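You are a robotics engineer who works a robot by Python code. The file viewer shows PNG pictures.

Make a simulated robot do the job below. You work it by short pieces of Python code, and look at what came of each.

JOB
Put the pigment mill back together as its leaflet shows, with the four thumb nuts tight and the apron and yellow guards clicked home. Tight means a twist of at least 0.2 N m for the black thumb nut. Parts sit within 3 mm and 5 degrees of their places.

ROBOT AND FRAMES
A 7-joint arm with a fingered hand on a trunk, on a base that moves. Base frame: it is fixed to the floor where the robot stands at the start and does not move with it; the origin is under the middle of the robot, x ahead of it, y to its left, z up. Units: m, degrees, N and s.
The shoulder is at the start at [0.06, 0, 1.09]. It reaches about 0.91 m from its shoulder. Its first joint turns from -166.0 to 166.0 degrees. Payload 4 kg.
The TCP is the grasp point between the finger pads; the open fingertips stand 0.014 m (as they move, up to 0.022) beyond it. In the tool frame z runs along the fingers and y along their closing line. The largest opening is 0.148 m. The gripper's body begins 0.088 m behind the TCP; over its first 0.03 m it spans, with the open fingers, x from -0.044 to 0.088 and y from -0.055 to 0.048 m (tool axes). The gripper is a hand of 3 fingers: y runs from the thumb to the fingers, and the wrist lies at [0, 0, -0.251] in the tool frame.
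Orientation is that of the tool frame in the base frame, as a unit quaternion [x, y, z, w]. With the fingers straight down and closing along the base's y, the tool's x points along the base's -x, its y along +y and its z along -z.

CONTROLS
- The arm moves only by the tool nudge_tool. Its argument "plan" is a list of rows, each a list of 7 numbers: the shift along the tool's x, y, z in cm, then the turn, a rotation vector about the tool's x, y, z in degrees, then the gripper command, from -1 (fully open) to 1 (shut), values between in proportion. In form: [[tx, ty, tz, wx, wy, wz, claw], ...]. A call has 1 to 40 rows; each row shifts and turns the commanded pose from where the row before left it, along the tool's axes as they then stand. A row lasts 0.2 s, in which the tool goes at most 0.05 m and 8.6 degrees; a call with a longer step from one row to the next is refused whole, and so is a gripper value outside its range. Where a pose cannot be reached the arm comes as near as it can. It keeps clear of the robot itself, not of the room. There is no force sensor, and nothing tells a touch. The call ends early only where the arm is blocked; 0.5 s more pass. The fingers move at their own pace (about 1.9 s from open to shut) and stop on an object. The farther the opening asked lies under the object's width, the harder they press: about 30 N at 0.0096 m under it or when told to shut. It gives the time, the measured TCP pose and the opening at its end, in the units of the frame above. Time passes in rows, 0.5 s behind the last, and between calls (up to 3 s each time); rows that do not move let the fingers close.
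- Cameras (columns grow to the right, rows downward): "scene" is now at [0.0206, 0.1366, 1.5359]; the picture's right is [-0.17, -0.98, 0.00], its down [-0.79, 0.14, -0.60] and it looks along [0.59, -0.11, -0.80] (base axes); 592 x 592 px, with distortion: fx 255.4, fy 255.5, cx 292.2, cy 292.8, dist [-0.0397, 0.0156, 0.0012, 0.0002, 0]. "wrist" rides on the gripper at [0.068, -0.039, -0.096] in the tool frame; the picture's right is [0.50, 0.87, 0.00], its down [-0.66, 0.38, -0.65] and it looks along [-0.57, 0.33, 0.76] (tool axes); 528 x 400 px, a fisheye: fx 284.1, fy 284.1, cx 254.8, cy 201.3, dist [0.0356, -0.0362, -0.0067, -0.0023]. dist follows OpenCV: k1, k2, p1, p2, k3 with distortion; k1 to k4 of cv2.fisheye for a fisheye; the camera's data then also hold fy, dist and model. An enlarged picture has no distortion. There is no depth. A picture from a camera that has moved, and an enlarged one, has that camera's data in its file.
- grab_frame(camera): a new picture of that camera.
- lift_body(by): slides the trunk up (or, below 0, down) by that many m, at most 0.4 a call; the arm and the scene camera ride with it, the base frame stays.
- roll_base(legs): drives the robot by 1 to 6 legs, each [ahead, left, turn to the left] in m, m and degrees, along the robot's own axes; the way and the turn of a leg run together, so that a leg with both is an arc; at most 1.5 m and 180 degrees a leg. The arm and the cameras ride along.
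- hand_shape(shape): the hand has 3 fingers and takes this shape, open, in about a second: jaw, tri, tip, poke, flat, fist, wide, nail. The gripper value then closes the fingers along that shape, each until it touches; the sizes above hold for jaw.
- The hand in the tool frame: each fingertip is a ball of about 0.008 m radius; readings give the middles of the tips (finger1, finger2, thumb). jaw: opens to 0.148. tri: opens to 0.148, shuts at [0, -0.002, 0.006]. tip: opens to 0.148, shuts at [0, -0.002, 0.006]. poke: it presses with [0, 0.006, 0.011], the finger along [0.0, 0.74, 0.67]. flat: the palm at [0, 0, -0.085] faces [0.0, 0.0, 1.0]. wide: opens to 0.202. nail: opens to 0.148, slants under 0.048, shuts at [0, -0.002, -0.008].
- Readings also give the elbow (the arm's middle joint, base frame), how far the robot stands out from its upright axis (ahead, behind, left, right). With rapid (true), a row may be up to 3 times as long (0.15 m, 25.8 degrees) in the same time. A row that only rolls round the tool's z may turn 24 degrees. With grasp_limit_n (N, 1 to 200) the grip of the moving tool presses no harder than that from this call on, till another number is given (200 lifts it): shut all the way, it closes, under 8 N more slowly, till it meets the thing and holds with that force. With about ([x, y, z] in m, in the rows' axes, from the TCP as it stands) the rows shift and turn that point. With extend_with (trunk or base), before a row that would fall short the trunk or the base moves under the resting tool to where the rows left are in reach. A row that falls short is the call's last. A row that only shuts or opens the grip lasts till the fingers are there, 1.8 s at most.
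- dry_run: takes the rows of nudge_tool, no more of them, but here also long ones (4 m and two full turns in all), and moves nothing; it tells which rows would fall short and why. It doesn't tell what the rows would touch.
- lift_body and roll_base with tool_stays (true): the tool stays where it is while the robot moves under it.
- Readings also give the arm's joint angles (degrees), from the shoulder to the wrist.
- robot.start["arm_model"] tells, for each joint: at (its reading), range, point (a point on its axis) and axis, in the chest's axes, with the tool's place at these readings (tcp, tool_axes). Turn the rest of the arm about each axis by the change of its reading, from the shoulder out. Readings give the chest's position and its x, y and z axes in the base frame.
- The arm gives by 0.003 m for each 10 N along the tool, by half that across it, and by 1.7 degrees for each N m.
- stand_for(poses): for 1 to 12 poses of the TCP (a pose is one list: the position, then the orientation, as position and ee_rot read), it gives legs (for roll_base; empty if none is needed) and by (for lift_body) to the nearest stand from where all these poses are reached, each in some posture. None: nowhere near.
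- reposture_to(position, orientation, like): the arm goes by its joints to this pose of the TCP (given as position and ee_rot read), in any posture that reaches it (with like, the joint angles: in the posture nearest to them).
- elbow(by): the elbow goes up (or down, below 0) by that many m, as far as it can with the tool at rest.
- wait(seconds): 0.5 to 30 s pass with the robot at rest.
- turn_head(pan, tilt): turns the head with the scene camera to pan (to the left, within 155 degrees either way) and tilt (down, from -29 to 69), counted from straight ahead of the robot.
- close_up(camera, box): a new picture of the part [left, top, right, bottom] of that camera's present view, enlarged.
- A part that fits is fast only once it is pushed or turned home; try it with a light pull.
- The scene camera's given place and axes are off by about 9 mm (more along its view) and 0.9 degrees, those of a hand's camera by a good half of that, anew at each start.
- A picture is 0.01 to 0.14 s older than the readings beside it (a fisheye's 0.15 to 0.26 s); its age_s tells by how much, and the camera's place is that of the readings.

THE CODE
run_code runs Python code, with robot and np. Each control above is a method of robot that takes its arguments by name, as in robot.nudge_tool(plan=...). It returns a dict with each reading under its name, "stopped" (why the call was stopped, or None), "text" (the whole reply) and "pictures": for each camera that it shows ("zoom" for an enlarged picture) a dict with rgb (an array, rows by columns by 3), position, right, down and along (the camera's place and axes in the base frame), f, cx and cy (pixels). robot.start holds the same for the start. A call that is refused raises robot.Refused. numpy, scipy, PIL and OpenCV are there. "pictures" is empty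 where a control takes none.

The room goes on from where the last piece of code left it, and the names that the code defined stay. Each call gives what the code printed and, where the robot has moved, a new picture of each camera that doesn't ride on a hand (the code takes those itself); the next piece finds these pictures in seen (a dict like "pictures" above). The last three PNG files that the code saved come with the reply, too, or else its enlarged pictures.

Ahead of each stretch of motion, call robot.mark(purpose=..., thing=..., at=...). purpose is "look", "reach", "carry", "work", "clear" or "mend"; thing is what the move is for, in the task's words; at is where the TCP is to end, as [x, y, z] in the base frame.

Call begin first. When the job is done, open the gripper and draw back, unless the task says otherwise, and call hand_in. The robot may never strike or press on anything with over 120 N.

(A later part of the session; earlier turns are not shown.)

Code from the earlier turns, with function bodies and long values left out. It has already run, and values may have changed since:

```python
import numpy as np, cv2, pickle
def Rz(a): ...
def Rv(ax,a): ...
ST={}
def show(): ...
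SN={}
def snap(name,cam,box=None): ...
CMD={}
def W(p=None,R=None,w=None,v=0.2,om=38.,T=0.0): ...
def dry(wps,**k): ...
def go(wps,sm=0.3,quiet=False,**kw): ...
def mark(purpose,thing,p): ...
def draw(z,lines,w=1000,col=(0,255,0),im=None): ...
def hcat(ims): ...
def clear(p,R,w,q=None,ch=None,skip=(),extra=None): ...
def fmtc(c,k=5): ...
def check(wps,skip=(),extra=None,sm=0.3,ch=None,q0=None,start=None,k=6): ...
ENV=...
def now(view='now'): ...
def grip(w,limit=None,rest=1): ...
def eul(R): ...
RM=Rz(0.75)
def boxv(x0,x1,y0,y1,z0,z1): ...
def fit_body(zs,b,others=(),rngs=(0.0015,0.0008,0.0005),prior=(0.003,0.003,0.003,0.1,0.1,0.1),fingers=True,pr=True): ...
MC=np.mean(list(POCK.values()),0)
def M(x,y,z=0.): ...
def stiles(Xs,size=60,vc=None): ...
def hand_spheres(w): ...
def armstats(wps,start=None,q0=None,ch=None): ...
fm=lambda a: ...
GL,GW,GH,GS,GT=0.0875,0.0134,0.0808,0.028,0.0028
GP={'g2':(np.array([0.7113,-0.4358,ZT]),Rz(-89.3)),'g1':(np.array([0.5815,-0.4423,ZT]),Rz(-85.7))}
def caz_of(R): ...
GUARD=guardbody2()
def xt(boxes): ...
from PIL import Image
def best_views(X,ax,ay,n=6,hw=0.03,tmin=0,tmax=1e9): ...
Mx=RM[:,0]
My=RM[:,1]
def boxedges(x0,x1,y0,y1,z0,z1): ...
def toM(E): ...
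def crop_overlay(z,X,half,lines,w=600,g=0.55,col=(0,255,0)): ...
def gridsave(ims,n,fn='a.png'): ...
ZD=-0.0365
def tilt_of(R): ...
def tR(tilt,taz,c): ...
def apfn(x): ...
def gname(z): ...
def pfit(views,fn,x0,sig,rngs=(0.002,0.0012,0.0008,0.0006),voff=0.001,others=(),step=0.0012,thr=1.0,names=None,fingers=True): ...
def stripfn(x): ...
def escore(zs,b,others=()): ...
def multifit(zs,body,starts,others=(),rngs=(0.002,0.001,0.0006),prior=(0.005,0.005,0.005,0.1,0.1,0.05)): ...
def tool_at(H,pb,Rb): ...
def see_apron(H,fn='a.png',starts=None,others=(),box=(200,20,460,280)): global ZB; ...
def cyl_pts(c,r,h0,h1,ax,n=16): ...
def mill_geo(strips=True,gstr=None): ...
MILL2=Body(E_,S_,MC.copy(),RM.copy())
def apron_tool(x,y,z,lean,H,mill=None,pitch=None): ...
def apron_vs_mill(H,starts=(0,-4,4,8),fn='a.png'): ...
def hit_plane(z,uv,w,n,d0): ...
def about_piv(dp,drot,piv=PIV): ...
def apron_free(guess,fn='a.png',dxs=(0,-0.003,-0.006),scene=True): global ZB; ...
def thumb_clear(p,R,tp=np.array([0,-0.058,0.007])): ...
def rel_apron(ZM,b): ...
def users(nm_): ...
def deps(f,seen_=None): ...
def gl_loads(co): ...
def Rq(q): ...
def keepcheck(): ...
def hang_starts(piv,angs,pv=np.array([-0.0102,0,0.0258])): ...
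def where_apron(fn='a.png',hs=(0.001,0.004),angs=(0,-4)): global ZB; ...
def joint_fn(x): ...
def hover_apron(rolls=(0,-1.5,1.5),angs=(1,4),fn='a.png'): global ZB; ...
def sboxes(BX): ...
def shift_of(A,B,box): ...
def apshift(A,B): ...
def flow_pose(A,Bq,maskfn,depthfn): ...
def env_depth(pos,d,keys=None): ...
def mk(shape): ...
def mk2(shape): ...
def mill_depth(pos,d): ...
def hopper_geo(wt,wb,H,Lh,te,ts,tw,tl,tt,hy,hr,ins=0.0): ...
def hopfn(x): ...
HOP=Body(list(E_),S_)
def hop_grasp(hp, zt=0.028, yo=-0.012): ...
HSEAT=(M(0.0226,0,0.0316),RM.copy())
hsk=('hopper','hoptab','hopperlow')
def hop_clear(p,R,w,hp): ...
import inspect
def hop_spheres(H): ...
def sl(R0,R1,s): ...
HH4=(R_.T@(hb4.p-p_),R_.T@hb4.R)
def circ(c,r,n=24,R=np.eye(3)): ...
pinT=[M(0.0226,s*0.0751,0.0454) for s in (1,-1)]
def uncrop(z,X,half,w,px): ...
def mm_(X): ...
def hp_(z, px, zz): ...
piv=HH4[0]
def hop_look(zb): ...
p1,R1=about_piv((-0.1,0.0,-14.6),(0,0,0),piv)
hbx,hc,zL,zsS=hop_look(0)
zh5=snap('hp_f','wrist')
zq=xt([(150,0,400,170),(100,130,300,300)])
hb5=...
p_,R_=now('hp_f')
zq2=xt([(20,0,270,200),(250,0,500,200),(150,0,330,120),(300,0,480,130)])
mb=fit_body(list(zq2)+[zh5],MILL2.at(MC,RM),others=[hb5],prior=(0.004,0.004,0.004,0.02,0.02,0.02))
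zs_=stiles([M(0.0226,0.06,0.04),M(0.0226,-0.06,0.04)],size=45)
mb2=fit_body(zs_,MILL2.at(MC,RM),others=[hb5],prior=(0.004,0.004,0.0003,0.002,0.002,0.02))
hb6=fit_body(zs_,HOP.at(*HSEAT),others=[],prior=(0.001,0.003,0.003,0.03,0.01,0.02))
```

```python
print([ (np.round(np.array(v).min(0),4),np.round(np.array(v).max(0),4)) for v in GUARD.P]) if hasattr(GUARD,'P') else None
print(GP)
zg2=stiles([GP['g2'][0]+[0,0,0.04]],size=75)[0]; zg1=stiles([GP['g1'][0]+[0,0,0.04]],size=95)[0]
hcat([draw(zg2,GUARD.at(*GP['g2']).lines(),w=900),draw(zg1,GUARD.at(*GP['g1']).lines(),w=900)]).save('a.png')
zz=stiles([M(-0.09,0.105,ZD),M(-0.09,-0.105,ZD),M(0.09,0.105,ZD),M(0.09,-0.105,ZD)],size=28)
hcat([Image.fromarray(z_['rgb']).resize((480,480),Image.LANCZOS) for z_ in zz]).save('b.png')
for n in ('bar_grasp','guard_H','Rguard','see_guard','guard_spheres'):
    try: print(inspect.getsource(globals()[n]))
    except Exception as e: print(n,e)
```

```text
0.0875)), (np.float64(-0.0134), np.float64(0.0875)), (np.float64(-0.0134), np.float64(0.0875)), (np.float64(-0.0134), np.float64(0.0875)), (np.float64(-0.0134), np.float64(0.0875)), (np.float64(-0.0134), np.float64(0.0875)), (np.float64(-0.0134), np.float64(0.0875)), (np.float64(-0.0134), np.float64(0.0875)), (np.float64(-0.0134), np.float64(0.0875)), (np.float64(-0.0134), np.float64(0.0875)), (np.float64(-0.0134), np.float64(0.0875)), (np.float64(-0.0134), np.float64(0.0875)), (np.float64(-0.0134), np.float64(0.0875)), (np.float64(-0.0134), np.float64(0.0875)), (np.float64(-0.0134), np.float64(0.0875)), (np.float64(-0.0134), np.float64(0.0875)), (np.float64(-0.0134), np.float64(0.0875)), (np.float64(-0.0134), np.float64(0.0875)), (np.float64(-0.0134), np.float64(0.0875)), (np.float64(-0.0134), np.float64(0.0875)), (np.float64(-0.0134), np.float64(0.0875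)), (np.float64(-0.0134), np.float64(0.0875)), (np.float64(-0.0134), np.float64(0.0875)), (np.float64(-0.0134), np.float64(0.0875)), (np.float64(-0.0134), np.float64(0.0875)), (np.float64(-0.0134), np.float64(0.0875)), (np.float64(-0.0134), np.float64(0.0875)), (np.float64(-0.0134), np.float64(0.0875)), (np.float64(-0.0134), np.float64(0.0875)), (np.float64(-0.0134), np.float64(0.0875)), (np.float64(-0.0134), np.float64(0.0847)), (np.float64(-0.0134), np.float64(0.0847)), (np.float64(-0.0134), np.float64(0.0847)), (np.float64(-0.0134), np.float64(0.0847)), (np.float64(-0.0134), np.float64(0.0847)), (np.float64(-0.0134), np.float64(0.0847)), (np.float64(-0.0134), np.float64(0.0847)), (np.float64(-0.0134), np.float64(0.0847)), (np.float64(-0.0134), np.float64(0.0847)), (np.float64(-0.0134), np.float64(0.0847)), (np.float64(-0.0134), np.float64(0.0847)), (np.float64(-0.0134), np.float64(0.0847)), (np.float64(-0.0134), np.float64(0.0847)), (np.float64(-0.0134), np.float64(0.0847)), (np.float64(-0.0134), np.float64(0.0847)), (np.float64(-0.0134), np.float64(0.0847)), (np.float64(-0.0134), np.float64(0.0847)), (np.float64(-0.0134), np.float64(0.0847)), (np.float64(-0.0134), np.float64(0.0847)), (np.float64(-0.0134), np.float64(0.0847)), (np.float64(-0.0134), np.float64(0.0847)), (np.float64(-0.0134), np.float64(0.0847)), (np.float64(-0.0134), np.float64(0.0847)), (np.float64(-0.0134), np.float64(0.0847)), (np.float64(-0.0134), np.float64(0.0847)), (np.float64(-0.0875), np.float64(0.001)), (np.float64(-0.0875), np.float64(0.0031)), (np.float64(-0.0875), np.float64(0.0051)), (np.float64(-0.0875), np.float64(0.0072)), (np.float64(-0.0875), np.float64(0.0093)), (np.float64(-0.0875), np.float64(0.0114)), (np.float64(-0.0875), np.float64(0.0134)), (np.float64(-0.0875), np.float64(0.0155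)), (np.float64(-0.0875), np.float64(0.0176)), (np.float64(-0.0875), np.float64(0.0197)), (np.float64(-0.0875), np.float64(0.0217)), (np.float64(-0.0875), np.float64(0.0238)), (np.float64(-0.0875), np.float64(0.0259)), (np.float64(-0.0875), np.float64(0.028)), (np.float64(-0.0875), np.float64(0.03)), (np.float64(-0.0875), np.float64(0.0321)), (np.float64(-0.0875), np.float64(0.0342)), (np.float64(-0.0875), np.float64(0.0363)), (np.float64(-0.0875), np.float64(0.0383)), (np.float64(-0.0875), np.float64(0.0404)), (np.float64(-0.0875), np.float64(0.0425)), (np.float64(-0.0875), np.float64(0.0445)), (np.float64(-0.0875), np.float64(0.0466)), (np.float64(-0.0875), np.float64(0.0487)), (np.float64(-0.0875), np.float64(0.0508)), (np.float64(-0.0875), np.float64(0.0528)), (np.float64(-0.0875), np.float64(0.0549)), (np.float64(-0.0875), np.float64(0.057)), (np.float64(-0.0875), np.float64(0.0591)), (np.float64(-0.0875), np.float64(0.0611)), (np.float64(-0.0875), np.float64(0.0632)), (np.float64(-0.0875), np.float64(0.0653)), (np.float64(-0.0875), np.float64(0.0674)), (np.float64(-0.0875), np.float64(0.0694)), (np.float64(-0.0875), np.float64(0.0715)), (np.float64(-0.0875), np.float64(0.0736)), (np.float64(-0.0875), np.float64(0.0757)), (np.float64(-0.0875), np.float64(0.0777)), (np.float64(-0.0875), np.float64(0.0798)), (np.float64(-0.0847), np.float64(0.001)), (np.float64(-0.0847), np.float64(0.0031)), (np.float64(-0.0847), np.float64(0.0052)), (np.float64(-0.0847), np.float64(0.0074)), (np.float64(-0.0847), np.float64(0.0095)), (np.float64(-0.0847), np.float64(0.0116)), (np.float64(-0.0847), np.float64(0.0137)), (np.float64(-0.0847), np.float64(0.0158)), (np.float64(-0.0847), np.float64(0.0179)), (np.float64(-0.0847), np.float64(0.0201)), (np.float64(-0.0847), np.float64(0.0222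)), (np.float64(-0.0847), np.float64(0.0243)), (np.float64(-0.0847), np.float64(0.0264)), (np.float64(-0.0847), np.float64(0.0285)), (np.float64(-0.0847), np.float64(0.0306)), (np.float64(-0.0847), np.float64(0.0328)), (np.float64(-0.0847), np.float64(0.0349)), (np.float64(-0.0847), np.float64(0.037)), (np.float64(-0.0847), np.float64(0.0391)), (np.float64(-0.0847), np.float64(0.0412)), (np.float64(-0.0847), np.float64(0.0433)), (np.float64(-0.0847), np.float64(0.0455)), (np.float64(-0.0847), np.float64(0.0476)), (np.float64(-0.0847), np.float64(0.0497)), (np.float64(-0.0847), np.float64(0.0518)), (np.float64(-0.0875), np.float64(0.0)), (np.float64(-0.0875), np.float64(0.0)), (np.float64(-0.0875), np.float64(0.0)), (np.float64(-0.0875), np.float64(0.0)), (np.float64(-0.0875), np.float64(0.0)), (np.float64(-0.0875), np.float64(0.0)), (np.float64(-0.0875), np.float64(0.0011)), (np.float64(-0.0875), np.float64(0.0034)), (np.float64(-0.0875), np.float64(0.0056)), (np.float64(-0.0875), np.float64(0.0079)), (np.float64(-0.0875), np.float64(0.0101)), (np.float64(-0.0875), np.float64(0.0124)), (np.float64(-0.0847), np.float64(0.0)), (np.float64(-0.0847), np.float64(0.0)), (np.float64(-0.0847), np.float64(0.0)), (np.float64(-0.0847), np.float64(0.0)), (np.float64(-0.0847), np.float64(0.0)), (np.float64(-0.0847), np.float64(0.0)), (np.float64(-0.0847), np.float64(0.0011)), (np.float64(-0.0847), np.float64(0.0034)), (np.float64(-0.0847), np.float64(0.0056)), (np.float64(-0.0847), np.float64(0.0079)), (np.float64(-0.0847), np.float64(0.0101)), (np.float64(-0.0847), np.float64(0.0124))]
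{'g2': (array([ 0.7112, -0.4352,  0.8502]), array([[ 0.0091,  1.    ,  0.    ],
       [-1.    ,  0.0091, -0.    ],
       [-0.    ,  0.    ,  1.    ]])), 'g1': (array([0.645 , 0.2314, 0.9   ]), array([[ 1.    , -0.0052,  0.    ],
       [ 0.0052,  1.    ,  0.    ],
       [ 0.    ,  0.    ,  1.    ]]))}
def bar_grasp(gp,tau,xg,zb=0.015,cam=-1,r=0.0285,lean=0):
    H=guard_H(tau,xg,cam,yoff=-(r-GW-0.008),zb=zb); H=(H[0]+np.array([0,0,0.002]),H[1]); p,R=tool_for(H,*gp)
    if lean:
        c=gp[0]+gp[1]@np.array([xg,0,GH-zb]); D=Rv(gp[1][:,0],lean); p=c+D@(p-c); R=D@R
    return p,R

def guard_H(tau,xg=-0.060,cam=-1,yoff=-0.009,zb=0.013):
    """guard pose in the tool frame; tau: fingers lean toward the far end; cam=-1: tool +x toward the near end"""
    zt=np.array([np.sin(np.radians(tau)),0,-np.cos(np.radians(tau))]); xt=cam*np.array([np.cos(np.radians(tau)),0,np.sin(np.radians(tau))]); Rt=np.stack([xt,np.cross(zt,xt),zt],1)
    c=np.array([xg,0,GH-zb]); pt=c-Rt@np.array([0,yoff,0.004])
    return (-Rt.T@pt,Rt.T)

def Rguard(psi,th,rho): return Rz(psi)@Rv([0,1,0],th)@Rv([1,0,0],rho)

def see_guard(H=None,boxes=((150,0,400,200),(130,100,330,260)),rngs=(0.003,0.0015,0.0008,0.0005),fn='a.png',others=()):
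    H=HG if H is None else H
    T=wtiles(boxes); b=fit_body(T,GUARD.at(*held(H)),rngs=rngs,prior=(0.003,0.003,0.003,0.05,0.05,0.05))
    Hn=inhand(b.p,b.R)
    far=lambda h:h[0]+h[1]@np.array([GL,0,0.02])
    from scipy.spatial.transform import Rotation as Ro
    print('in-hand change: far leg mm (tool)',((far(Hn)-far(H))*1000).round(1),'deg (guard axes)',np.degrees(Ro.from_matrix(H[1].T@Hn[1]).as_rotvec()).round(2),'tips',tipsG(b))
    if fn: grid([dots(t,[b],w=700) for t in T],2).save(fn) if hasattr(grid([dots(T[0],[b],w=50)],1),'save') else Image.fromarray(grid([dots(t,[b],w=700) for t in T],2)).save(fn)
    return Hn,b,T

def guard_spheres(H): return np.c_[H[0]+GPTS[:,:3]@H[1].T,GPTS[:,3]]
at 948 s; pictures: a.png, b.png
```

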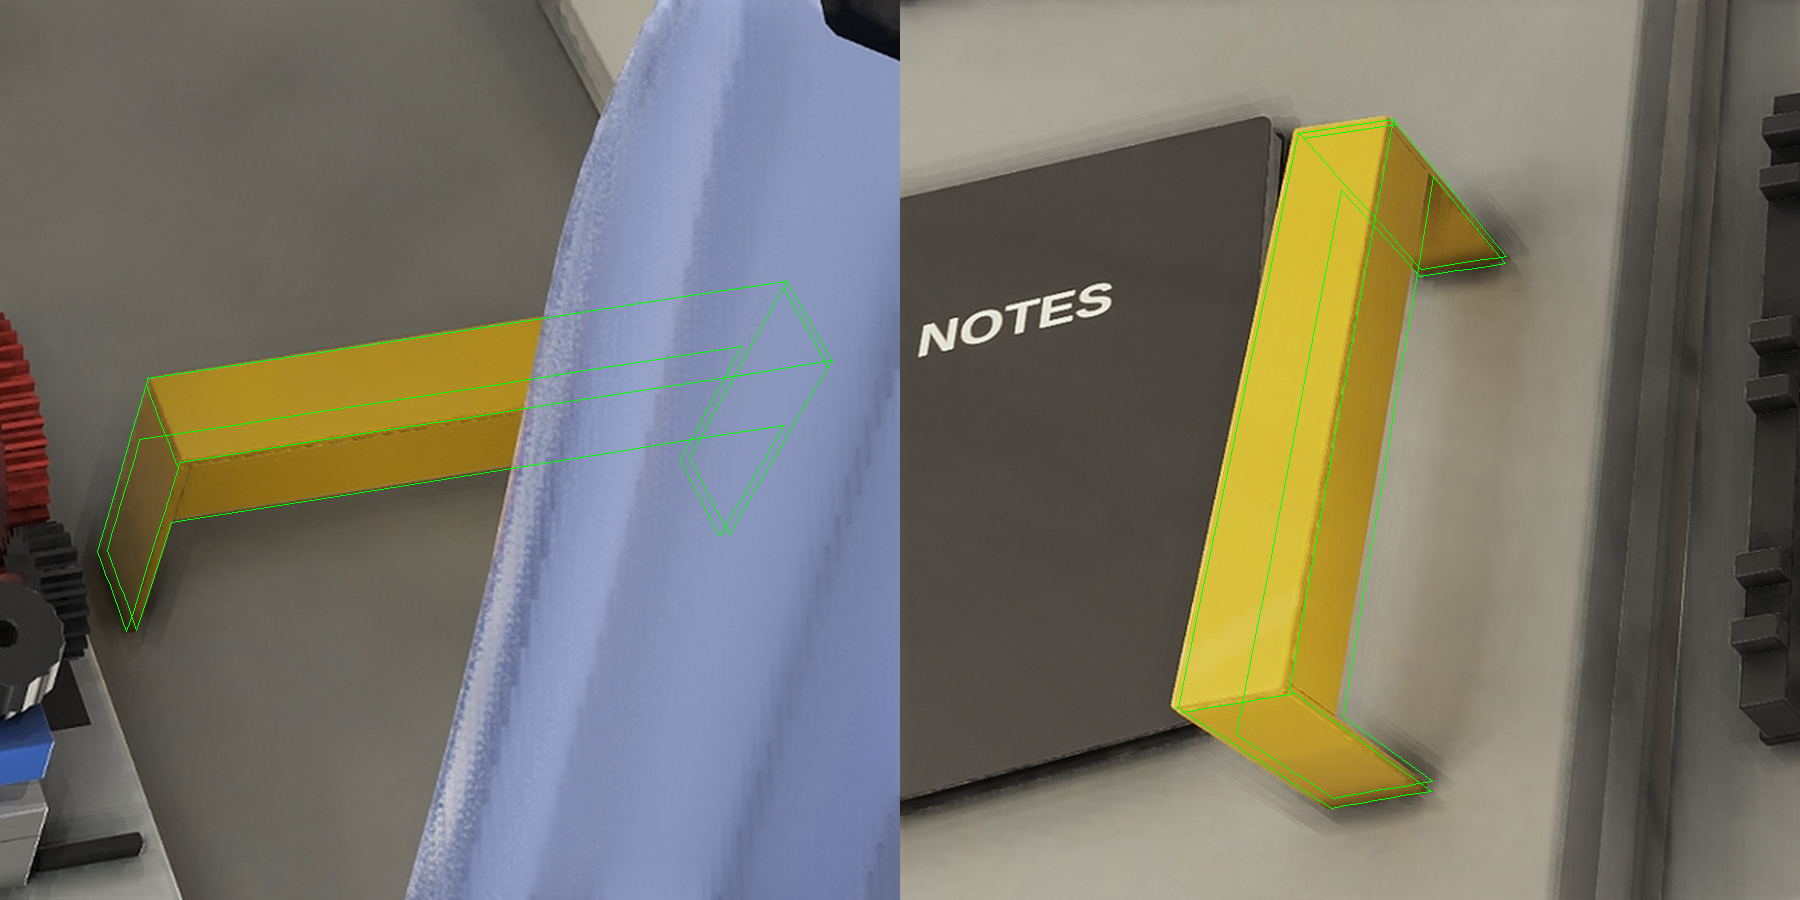

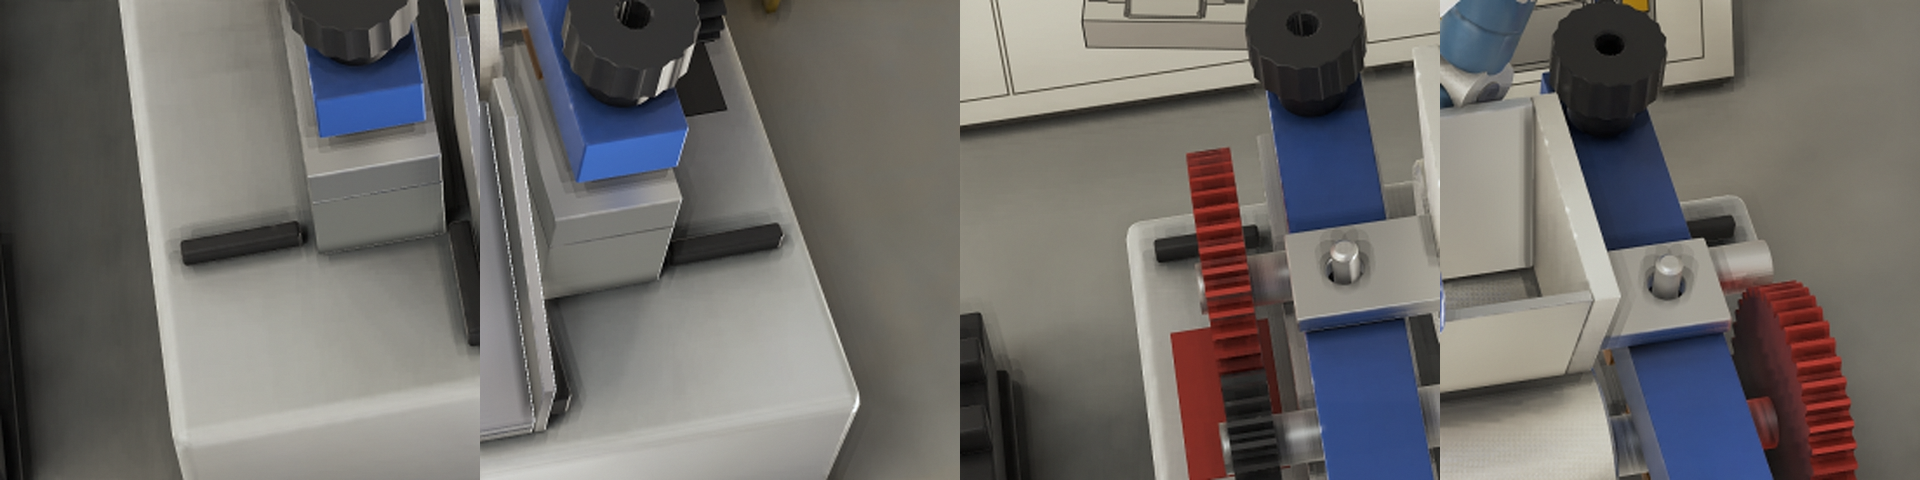

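```python
ims=[]
BV={}
for sx in (-1,1):
    for sy in (1,-1):
        bv=best_views(M(sx*0.091,sy*0.105,ZD),Mx,My,n=40,hw=0.017)
        BV[(sx,sy)]=bv
        print((sx,sy),[(k,round(s,1),int(t)) for s,k,t in bv[:14]])
```

```text
(-1, 1) [('s266_9', np.float64(5.2), 947), ('w233_0', np.float64(5.1), 723), ('w231_1', np.float64(4.7), 674), ('s264_39', np.float64(4.0), 935), ('s264_7', np.float64(3.6), 789), ('s264_1', np.float64(3.4), 765), ('w1_8', np.float64(3.2), 5), ('s199_1', np.float64(3.1), 545), ('w1_9', np.float64(3.0), 5), ('x594445183', np.float64(2.6), 812), ('x776606522', np.float64(2.6), 802), ('w1_3', np.float64(2.4), 5), ('x211895507', np.float64(2.3), 887), ('x345826503', np.float64(2.3), 874)]
(-1, -1) [('w168_0', np.float64(5.2), 495), ('s266_10', np.float64(4.8), 947), ('s264_40', np.float64(3.8), 935), ('s150_2', np.float64(3.7), 431), ('s264_8', np.float64(3.4), 789), ('w1_13', np.float64(3.2), 5), ('w156_3', np.float64(3.0), 443), ('w1_14', np.float64(3.0), 5), ('s264_2', np.float64(2.9), 765), ('s199_2', np.float64(2.7), 545), ('w156_2', np.float64(2.7), 443), ('w153_2', np.float64(2.6), 441), ('w18_0', np.float64(2.6), 73), ('w17_0', np.float64(2.5), 71)]
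(1, 1) [('w98_5', np.float64(5.7), 284), ('w97_5', np.float64(5.5), 282), ('w96_5', np.float64(5.2), 279), ('s265_1', np.float64(3.9), 945), ('s266_3', np.float64(3.9), 947), ('s266_11', np.float64(3.9), 947), ('s266_1', np.float64(3.9), 946), ('w78_5', np.float64(3.7), 237), ('s123_3', np.float64(3.6), 351), ('s266_5', np.float64(3.4), 947), ('w1_7', np.float64(3.2), 5), ('s264_41', np.float64(3.1), 935), ('s30_1', np.float64(3.0), 110), ('s29_1', np.float64(3.0), 109)]
(1, -1) [('w120_11', np.float64(6.3), 340), ('w119_5', np.float64(5.6), 338), ('w136_0', np.float64(5.2), 392), ('w179_0', np.float64(5.2), 516), ('w117_5', np.float64(5.0), 335), ('w137_1', np.float64(4.8), 392), ('w78_6', np.float64(4.0), 237), ('s265_2', np.float64(3.7), 945), ('s266_2', np.float64(3.7), 946), ('s266_4', np.float64(3.7), 947), ('s266_12', np.float64(3.7), 947), ('s140_1', np.float64(3.4), 397), ('s145_1', np.float64(3.4), 406), ('s127_2', np.float64(3.4), 361)]
at 948 s; pictures: none, as the robot has not moved
```

```python
def gs_geo(x):
    xc,xi,th,h,y0,y1=x
    E,S=mill_geo(); E=list(E); S=list(S)
    for sx in (1,-1):
        for sy in (1,-1):
            a,b=sorted((xc+sx*xi,xc+sx*(xi+th))); c,d=sorted((sy*y0,sy*y1))
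            E+=boxedges(a,b,c,d,ZD,ZD+h); S.append(boxv(a,b,c,d,ZD,ZD+h))
    return [MC+np.array(e)@RM.T for e in E],[MC+np.array(s)@RM.T for s in S]
names_=['s266_9','w233_0','w231_1','w168_0','s266_10','w156_3','w98_5','w97_5','s266_11','w120_11','w119_5','w136_0','w179_0','s266_12','w1_8','w1_13','w1_7']
ims=[]
x0=[0,0.0885,0.004,0.005,0.092,0.118]
E_,S_=gs_geo(x0)
for k in names_:
    z_=SN[k]; key=[kk for kk in BV if any(k==b[1] for b in BV[kk])][0]
    ims.append(crop_overlay(z_,M(key[0]*0.091,key[1]*0.105,ZD),0.025,E_[-48:],w=320))
gridsave(ims,6,'a.png') if 'fn' not in inspect.signature(gridsave).parameters or True else None
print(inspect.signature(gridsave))
```

```text
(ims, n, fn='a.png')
at 948 s; pictures: a.png
```

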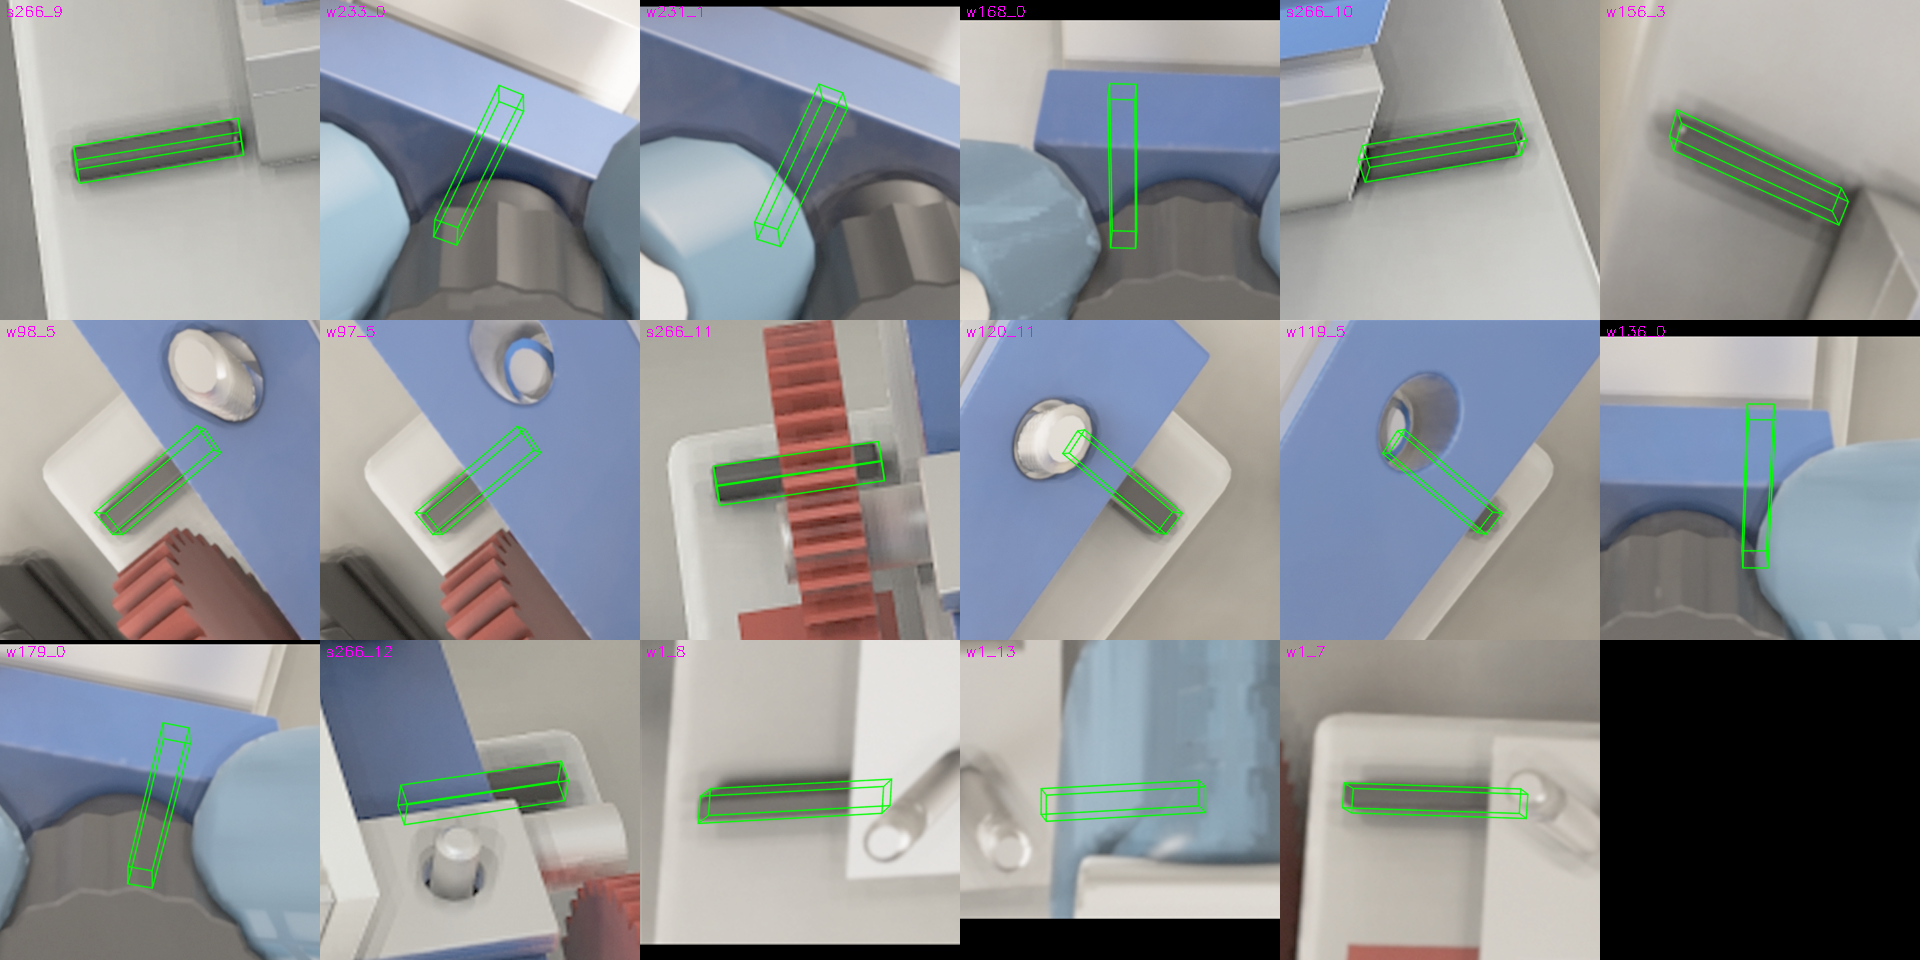

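```python
vs=[SN[k] for k in ['s266_9','s266_10','s266_11','s266_12','w156_3','w1_8','w1_7','w1_12']]
xg_,og_=pfit(vs,gs_geo,x0,[0.001,0.001,0.001,0.002,0.001,0.001],rngs=(0.0012,0.0008,0.0006),names=['xc','xi','th','h','y0','y1'])
E_,S_=gs_geo(xg_)
ims=[]
for k in ['s266_9','s266_10','s266_11','s266_12','w156_3','w1_8']:
    z_=SN[k]; key=[kk for kk in BV if any(k==b[1] for b in BV[kk])][0]
    ims.append(crop_overlay(z_,M(key[0]*0.091,key[1]*0.105,ZD),0.02,[e+og_[gname(z_)] for e in E_[-48:]],w=600))
gridsave(ims,3,'a.png')
```

```text
n [390, 398, 494, 295, 436, 420, 231, 290] med res mm 0.18
xc=0.0000(0.0001) xi=0.0892(0.0001) th=0.0032(0.0001) h=0.0060(0.0002) y0=0.0924(0.0001) y1=0.1181(0.0001)
{'s947.8': [0.1, 0.3, -0.6], 'w443.9': [0.6, 0.3, -0.8], 'w5.5': [0.2, -0.1, -0.8]}
at 948 s; pictures: a.png
```

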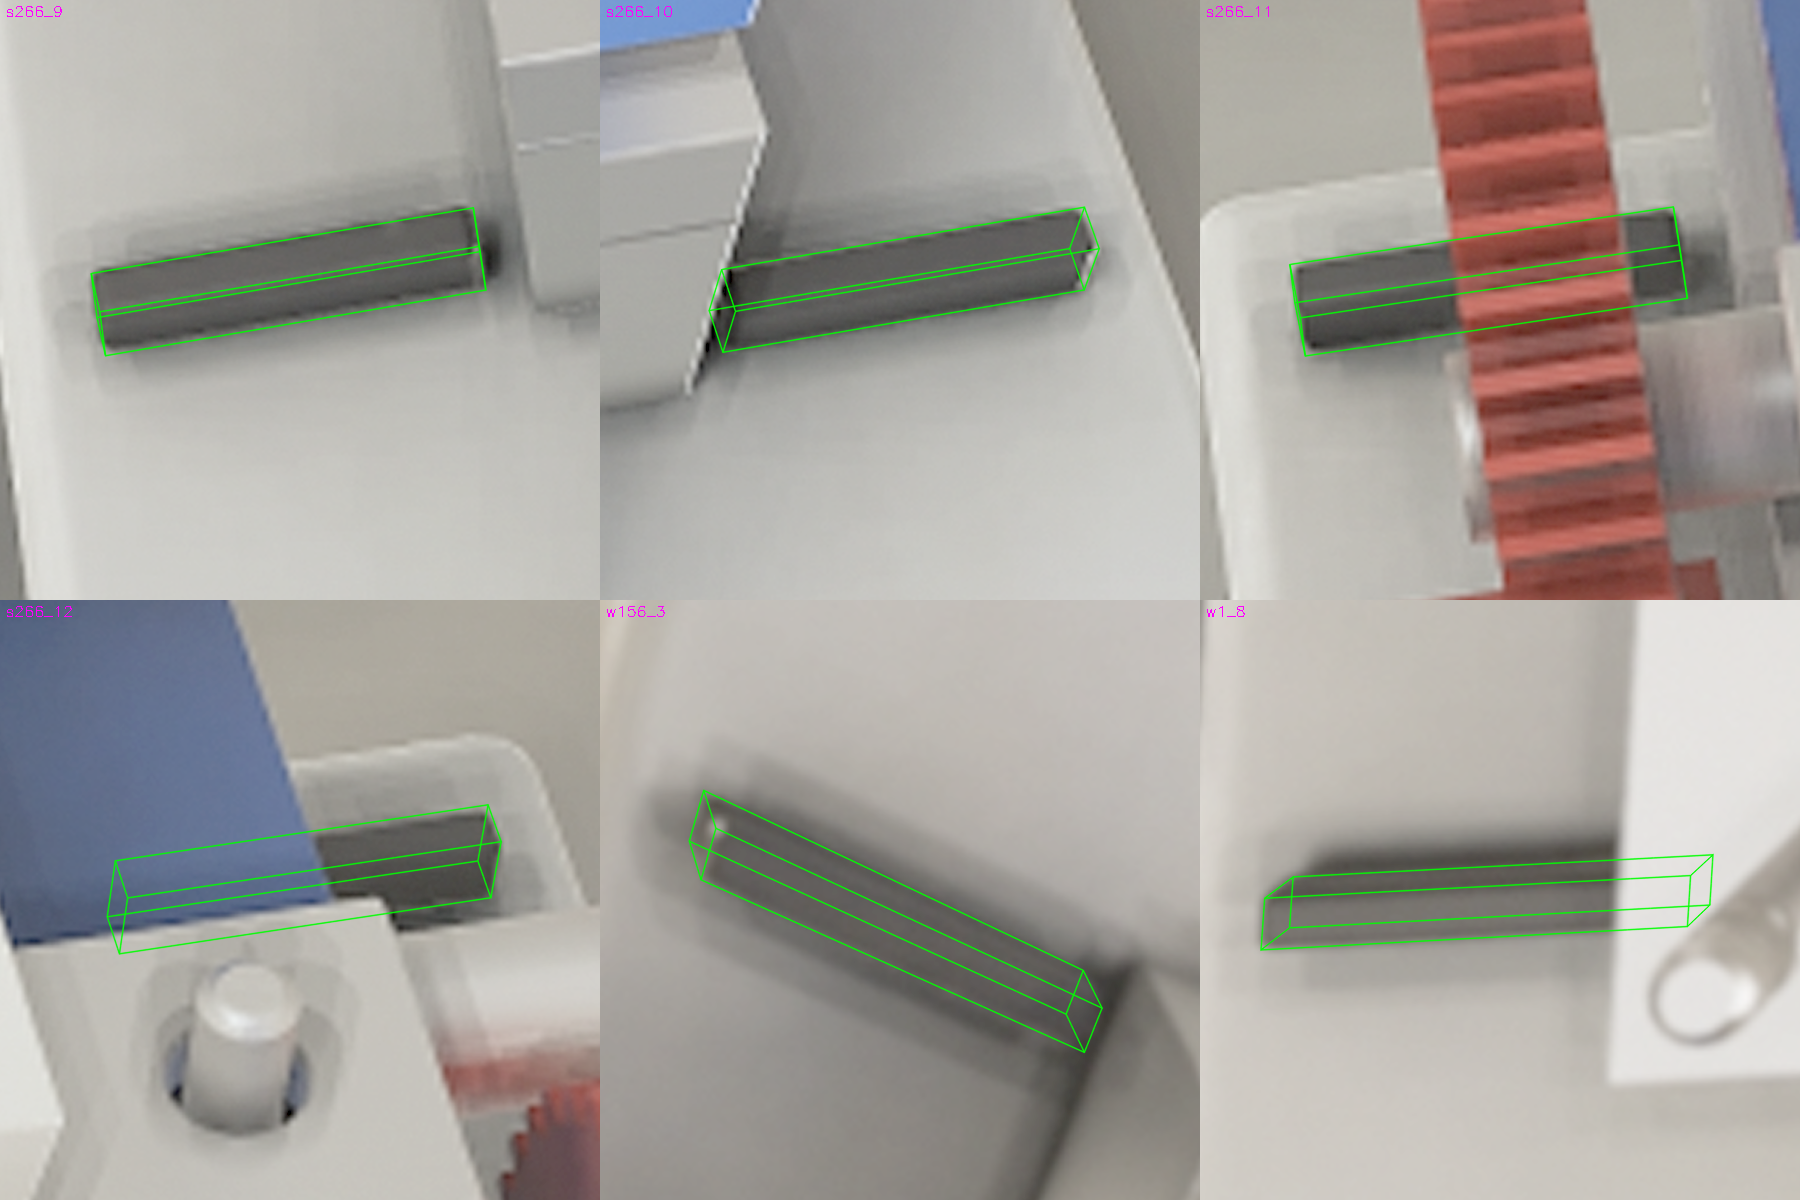

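```python
print(ENV['hopper'],ENV['hoptab'],ENV['hopperlow'],ENV['guard2'],ENV['guard1'],ENV['capR'])
ENV['hopper']={'c':M(0.0226,0,0.0316+0.032),'h':np.array([0.0296,0.054,0.0105]),'R':RM.copy()}
ENV['hopperlow']={'c':M(0.0226,0,0.0316+0.011),'h':np.array([0.023,0.054,0.011]),'R':RM.copy()}
ENV['hoptab']={'c':M(0.0226,0,0.0316+0.0027),'h':np.array([0.012,0.087,0.0027]),'R':RM.copy()}
GSR=(M(0,-0.1052,ZD),RM.copy()); GSL=(M(0,0.1052,ZD),RM@Rz(180))
# guard frame: thumb on the guard's +y side
def gH(xg,dep,lean=0,yo=0.0065):
    Rt=np.c_[[1,0,0],[0,-1,0],[0,0,-1]].astype(float)
    Rt=Rv([1,0,0],lean)@Rt
    th=np.array([xg,GW+0.008,GH-dep])
    pt=th-Rt@np.array([0,-(GW+0.008+yo),0.0055])
    return (-Rt.T@pt,Rt.T)
for xg in (0,-0.01,-0.02,-0.03):
    for lean in (0,8):
        p_,R_=tool_at(gH(xg,0.004,lean),*GSR)
        print(xg,lean,np.round(tilt_of(R_)),'|',fmtc(clear(p_,R_,0.04),5),'|',fmtc(clear(p_,R_,0.056),4))
S_,N_=hand_spheres(0.04); print(S_[np.array(N_)=='th'])
```

```text
{'c': array([ 0.9203, -0.4345,  0.882 ]), 'h': array([0.0543, 0.0295, 0.01  ]), 'R': array([[1., 0., 0.],
       [0., 1., 0.],
       [0., 0., 1.]])} {'c': array([ 0.92  , -0.4355,  0.8543]), 'h': array([0.09  , 0.0125, 0.0027]), 'R': array([[1., 0., 0.],
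       [0., 1., 0.],
       [0., 0., 1.]])} {'c': array([ 0.9203, -0.4345,  0.8611]), 'h': array([0.0543, 0.0235, 0.0109]), 'R': array([[1., 0., 0.],
       [0., 1., 0.],
       [0., 0., 1.]])} {'c': array([ 0.7112, -0.4352,  0.8906]), 'h': array([0.0875, 0.0134, 0.0404]), 'R': array([[ 0.0091,  1.    ,  0.    ],
       [-1.    ,  0.0091, -0.    ],
       [-0.    ,  0.    ,  1.    ]])} {'c': array([0.645 , 0.2314, 0.9404]), 'h': array([0.0875, 0.0134, 0.0404]), 'R': array([[ 1.    , -0.0052,  0.    ],
       [ 0.0052,  1.    ,  0.    ],
       [ 0.    ,  0.    ,  1.    ]])} {'c': array([ 0.6888, -0.2645,  0.9798]), 'h': array([0.0944, 0.0108, 0.008 ]), 'R': array([[ 0.9999, -0.0131,  0.    ],
       [ 0.0131,  0.9999,  0.    ],
       [ 0.    ,  0.    ,  1.    ]])}
0 0 [0. 0.] | hopper -1(th), capR 1(th), hoptab 3(th), rol_mid3 5(th), hopperlow 8(th) | hopper -5(th), capR 1(th), hoptab 3(th), hopperlow 3(th)
0 8 [ 8. 91.] | capR 1(th), hoptab 3(th), hopper 4(th), rol_mid3 5(th), pinR 11(th) | hopper 1(th), capR 2(th), hoptab 3(th), hopperlow 7(th)
-0.01 0 [0. 0.] | hopper -1(th), capR 1(th), rol_mid3 5(th), hopperlow 10(th), hoptab 13(th) | hopper -4(th), capR 1(th), hopperlow 6(th), hoptab 13(th)
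-0.01 8 [ 8. 91.] | capR 1(th), hopper 4(th), rol_mid3 5(th), hoptab 13(th), hopperlow 13(th) | hopper 2(th), capR 2(th), hopperlow 10(th), hoptab 13(th)
-0.02 0 [0. 0.] | capR 1(th), hopper 5(th), rol_mid3 6(th), hopperlow 16(th), rol_front2 17(f2) | capR 1(th), hopper 4(th), hopperlow 13(th), rol_mid3 14(th)
-0.02 8 [ 8. 91.] | capR 1(th), rol_mid3 7(th), hopper 9(th), rol_front2 14(f2), rol_front1 17(f2) | capR 2(th), hopper 7(th), rol_mid3 14(th), hopperlow 16(th)
-0.03 0 [0. 0.] | capR 1(th), rol_mid3 10(th), hopper 14(th), rol_front2 14(th), blkR3 17(th) | capR 1(th), hopper 13(th), rol_mid3 16(f1), rol_front0 17(th)
-0.03 8 [ 8. 91.] | capR 1(th), rol_mid3 10(th), rol_front2 14(f2), hopper 17(th), blkR3 17(th) | capR 2(th), hopper 15(th), rol_mid3 16(f1), rol_front0 17(th)
[[ 0.     -0.033  -0.092   0.011 ]
 [ 0.     -0.0387 -0.08    0.011 ]
 [ 0.     -0.0445 -0.068   0.011 ]
 [ 0.     -0.0503 -0.056   0.011 ]
 [ 0.     -0.056  -0.044   0.011 ]
 [ 0.     -0.056  -0.044   0.011 ]
 [ 0.     -0.0523 -0.0367  0.0109]
 [ 0.     -0.0485 -0.0295  0.0107]
 [ 0.     -0.0447 -0.0222  0.0106]
 [ 0.     -0.041  -0.015   0.0105]
 [ 0.     -0.041  -0.015   0.0105]
 [ 0.     -0.0377 -0.0097  0.0099]
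 [ 0.     -0.0345 -0.0045  0.0093]
 [ 0.     -0.0312  0.0008  0.0086]
 [ 0.     -0.028   0.006   0.008 ]]
at 948 s; pictures: none, as the robot has not moved
```

```python
p1,R1=about_piv((-0.3,0.0,-0.7),(0,0,0.15),piv)
go([W(p1,R1,v=0.01)],quiet=True)
G2=(GP['g2'][0],GP['g2'][1]@Rz(180))
HG2=gH(-0.022,0.0045,0,0.007)
pg2,Rg2=tool_at(HG2,*G2); print(pg2,caz_of(Rg2))
mark('clear','hopper',CMD['p']+[0,0,0.04])
grip(0.105,200,rest=0)
show()
z=snap('now','wrist'); p,R=now()
print(hop_clear(p,R,0.105,HSEAT),fmtc(clear(p,R,0.105,skip=hsk)))
zs_=stiles([M(0.0226,0.06,0.04),M(0.0226,-0.06,0.04)],size=45)
hb6=fit_body(zs_,HOP.at(*HSEAT),others=[],prior=(0.001,0.003,0.003,0.03,0.01,0.02))
zh5=snap('hp_g','wrist')
hcat([draw(zs_[0],[],w=620),draw(zs_[1],[],w=620),draw(zh5,[],w=750)]).save('a.png')
```

```text
err mm [-2.3432  0.1018 -1.9504] deg [ 0.0016 -0.308  -0.2073]
[ 0.7184 -0.4571  0.932 ] 120.52072778082739
t 949.8 width 0.1047 r [0.061  0.0606 0.0615] z [0.0062 0.0062 0.0055] None
t 949.8 stopped None p [ 0.7228 -0.1882  1.0206] z [-0.035   0.005  -0.9994] y [ 0.9994 -0.0009 -0.035 ] w 0.1047 jaw
  q [30.9, 14.0, 42.0, 111.9, -10.1, 59.9, 15.8] elbow [ 0.4463 -0.2642  1.4107] tips [[0.0529, 0.0304, 0.0062], [-0.052, 0.0312, 0.0062], [0.0011, -0.0615, 0.0055]]
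{'th': 5.9, 'f1': 2.3, 'f2': 1.1, 'cam': 75.2} nutR1 6(f2), nutL1 6(f1), studR1 19(f2), studL1 20(f1), capR 21(f2)
fit: n [421, 308] moved mm [ 0.23  0.24 -0.72] deg [-0.04  0.09 -0.49] sd [0.1  0.03 0.13] [0.04 0.05 0.03] cost 0.28
at 950 s; pictures: scene, a.png
```

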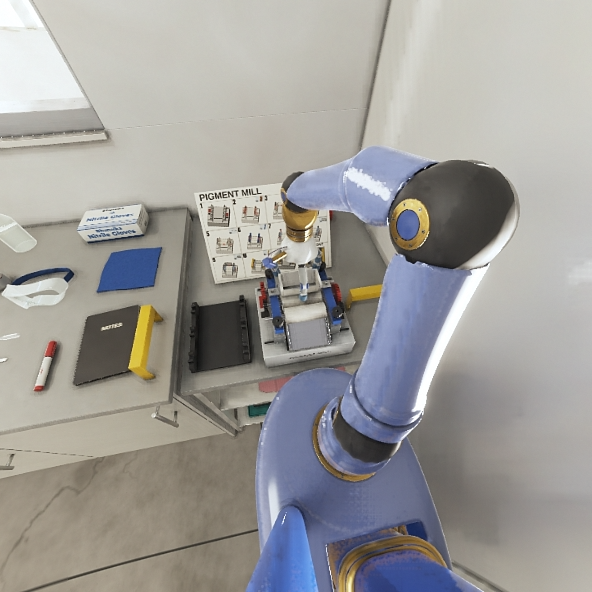

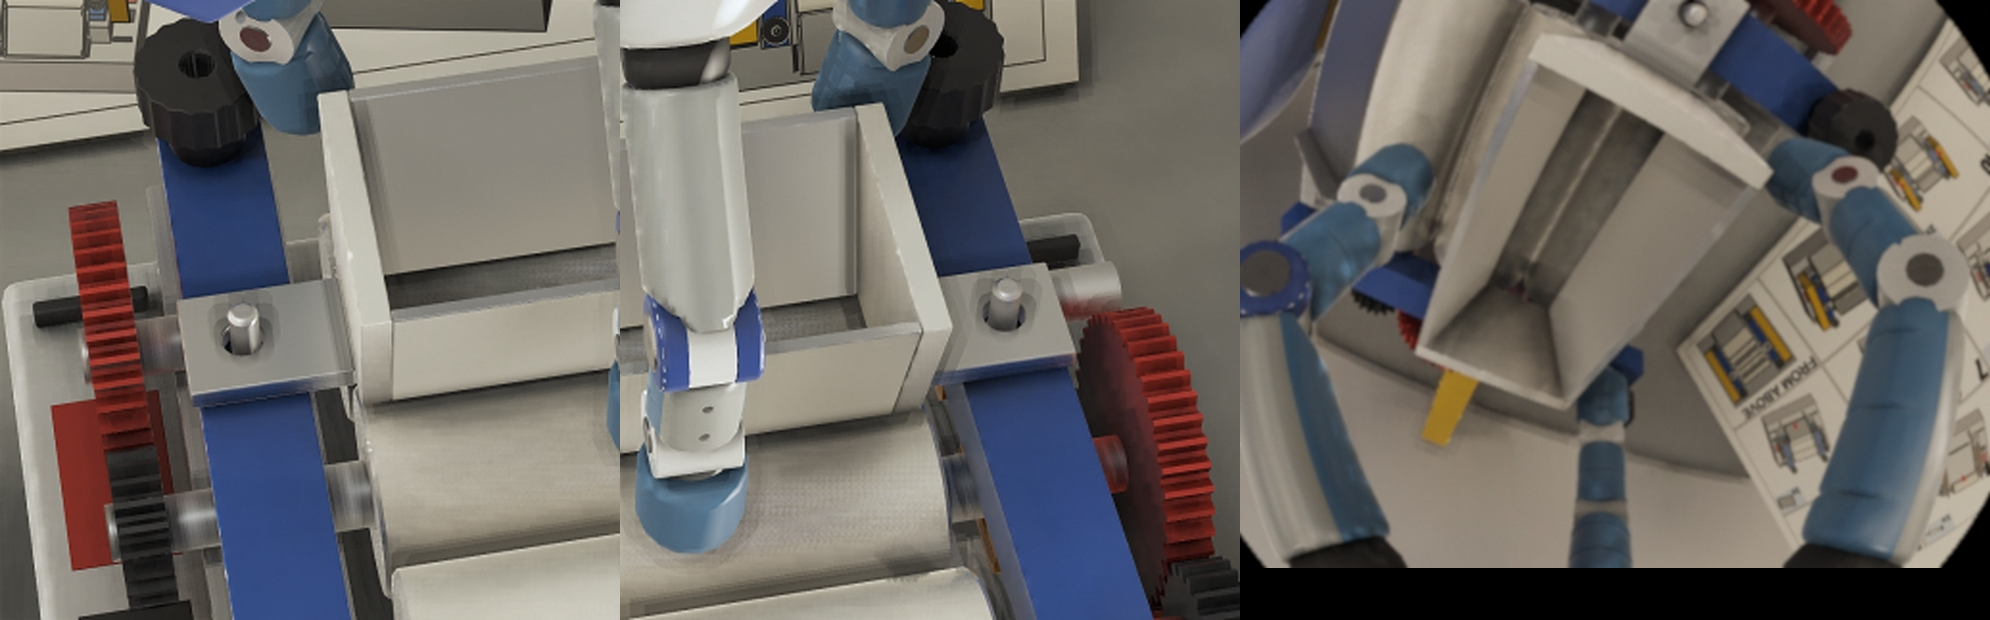

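```python
p0,R0=CMD['p'],CMD['R']
wps=[W(p0+[0.002,0,0.012],R0,0.108,v=0.08),W(p0+[0.002,-0.003,0.045],R0,0.108,v=0.15),
     W(np.array([0.722,-0.30,1.066]),Rg2,0.085,v=0.22),
     W(pg2+[0,0.02,0.075],Rg2,0.058,v=0.22),
     W(pg2+[0,0,0.024],Rg2,0.058,v=0.12),W(T=0.35)]
print(check(wps)); print(fm(armstats(wps))); print(dry(wps))
print(fmtc(clear(pg2,Rg2,0.058)))
```

```text
14 rows; ik err 0.0 mm q end [ 54.  26.  28. 107. -15.  51. -19.] | nutL1 5(f1@0), nutR1 6(f2@0), hopper 6(f2@0), hopperlow 14(f2@0), guard2 15(f2@13), studL1 19(f1@0)
[ 53.5346  25.7645  27.8322 106.7029 -15.091   51.1727 -18.873 ]
{'n': 14.0, 'err': 0.0, 'elv': -0.362, 'elz': 1.382, 'q2': 8.749, 'q4': 111.138, 'rate': 6.819, 'travel': 141.788, 'qend': array([ 54.,  26.,  28., 107., -15.,  51., -19.]), 'el': array([ 0.46, -0.36,  1.38])}
14 rows: every row is in reach
fingertips at the last pose, as now bent (base frame): [[0.812, -0.247, 0.949], [0.835, -0.35, 0.949], [0.734, -0.318, 0.949]]
None
guard2 4(f2), wallR 40(f2), table 68(f1), rol_mid3 78(cam), rol_front2 88(cam)
at 950 s; pictures: scene
```

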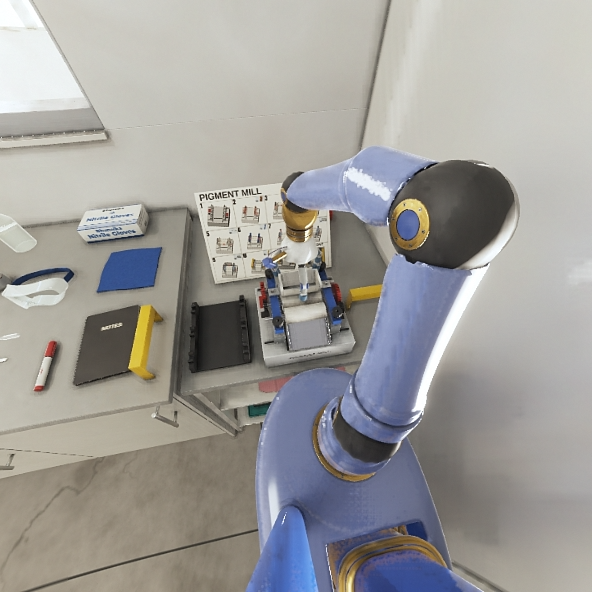

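```python
mark('reach','yellow guard',pg2)
go(wps)
z=snap('now','wrist'); p,R=now(); print((p-CMD['p'])*1000,caz_of(R),tilt_of(R))
GB=((150,0,400,200),(130,100,330,300))
zq=xt(GB); zw=snap('g2_a','wrist')
gb=multifit(zq+[zw],GUARD,[(G2[0]+np.array([dx,dy,dz]),G2[1]) for dx in (-0.002,0.002) for dy in (-0.002,0.002) for dz in (-0.001,)],prior=(0.005,0.005,0.003,0.02,0.02,0.05))
print(gb.p,eul(gb.R))
hcat([draw(zw,gb.lines(),w=1000),draw(zq[0],gb.lines(),w=758)]).save('a.png')
```

```text
err mm [-2.2761 -0.8289 -1.8   ] deg [ 0.1612 -0.0155  0.0701]
t 952.9 stopped None p [ 0.7162 -0.458   0.9542] z [ 0.0003  0.0028 -1.    ] y [0.9999 0.0103 0.0003] w 0.0586 jaw
  q [53.0, 25.4, 26.8, 107.0, -14.2, 51.0, -19.8] elbow [ 0.4618 -0.3622  1.38  ] tips [[0.0321, 0.0181, 0.006], [-0.0322, 0.0173, 0.0061], [0.0007, -0.0367, 0.0055]]
[-1.0067 -0.0434 -1.6251] 120.60930590320064 (np.float64(0.1653475537485517), np.float64(126.05830835690223))
scores [0.68 0.55 0.29 0.24]
[ 0.7111 -0.436   0.8505] [ 0.28  0.06 90.71]
at 953 s; pictures: scene, a.png
```

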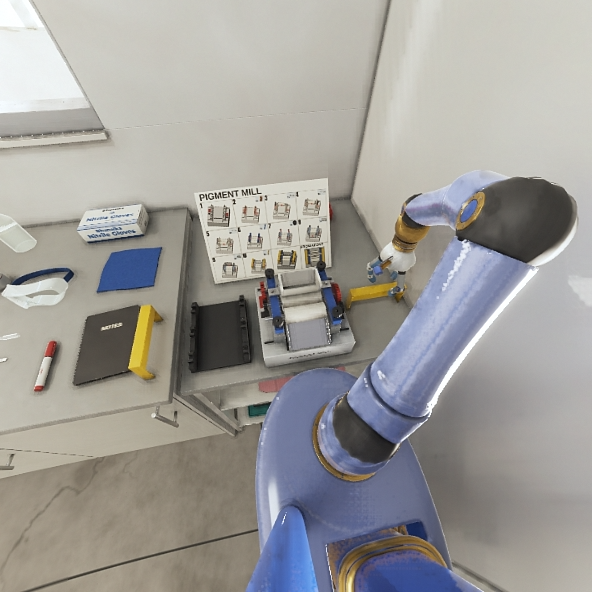

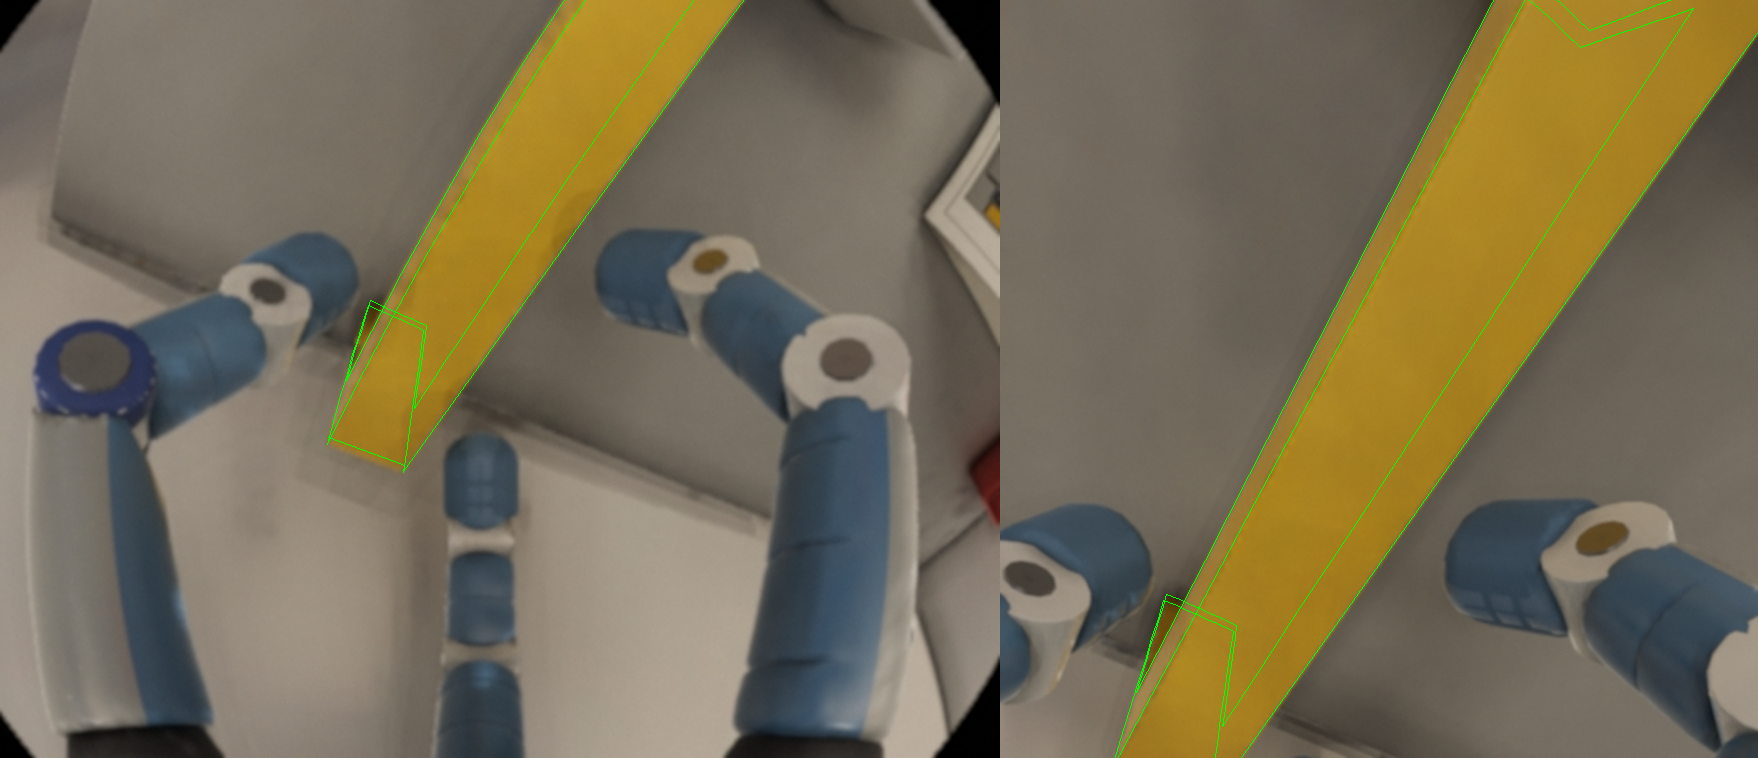

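```python
zsg=stiles([G2[0]+[0,0.05,0.04],G2[0]+[0,-0.05,0.04]],size=45)
gs=fit_body(zsg,GUARD.at(*G2),prior=(0.004,0.004,0.0005,0.005,0.005,0.03)); print('scene',gs.p,eul(gs.R))
zq=xt([(250,0,500,200),(150,0,400,200),(150,130,270,270)])
gb=multifit(zq,GUARD,[(G2[0]+np.array([0,dy,dz]),G2[1]) for dy in (-0.004,-0.002,0,0.002) for dz in (-0.002,0)],prior=(0.005,0.005,0.003,0.01,0.01,0.05))
print('wrist',gb.p,eul(gb.R))
hcat([draw(z_,gb.lines(),w=640) for z_ in zq]).save('a.png')
hcat([draw(z_,gs.lines(),w=800) for z_ in zsg]).save('b.png')
```

```text
fit: n [204, 140] moved mm [ 0.55 -0.79  0.36] deg [-0.24 -0.17 -0.19] sd [0.24 0.19 0.35] [0.05 0.09 0.05] cost 0.39
scene [ 0.7118 -0.436   0.8506] [-0.17  0.24 90.33]
scores [0.83 0.83 0.83 0.83 0.76 0.76]
wrist [ 0.7112 -0.4354  0.8509] [ 0.2   0.21 90.74]
at 953 s; pictures: a.png, b.png
```

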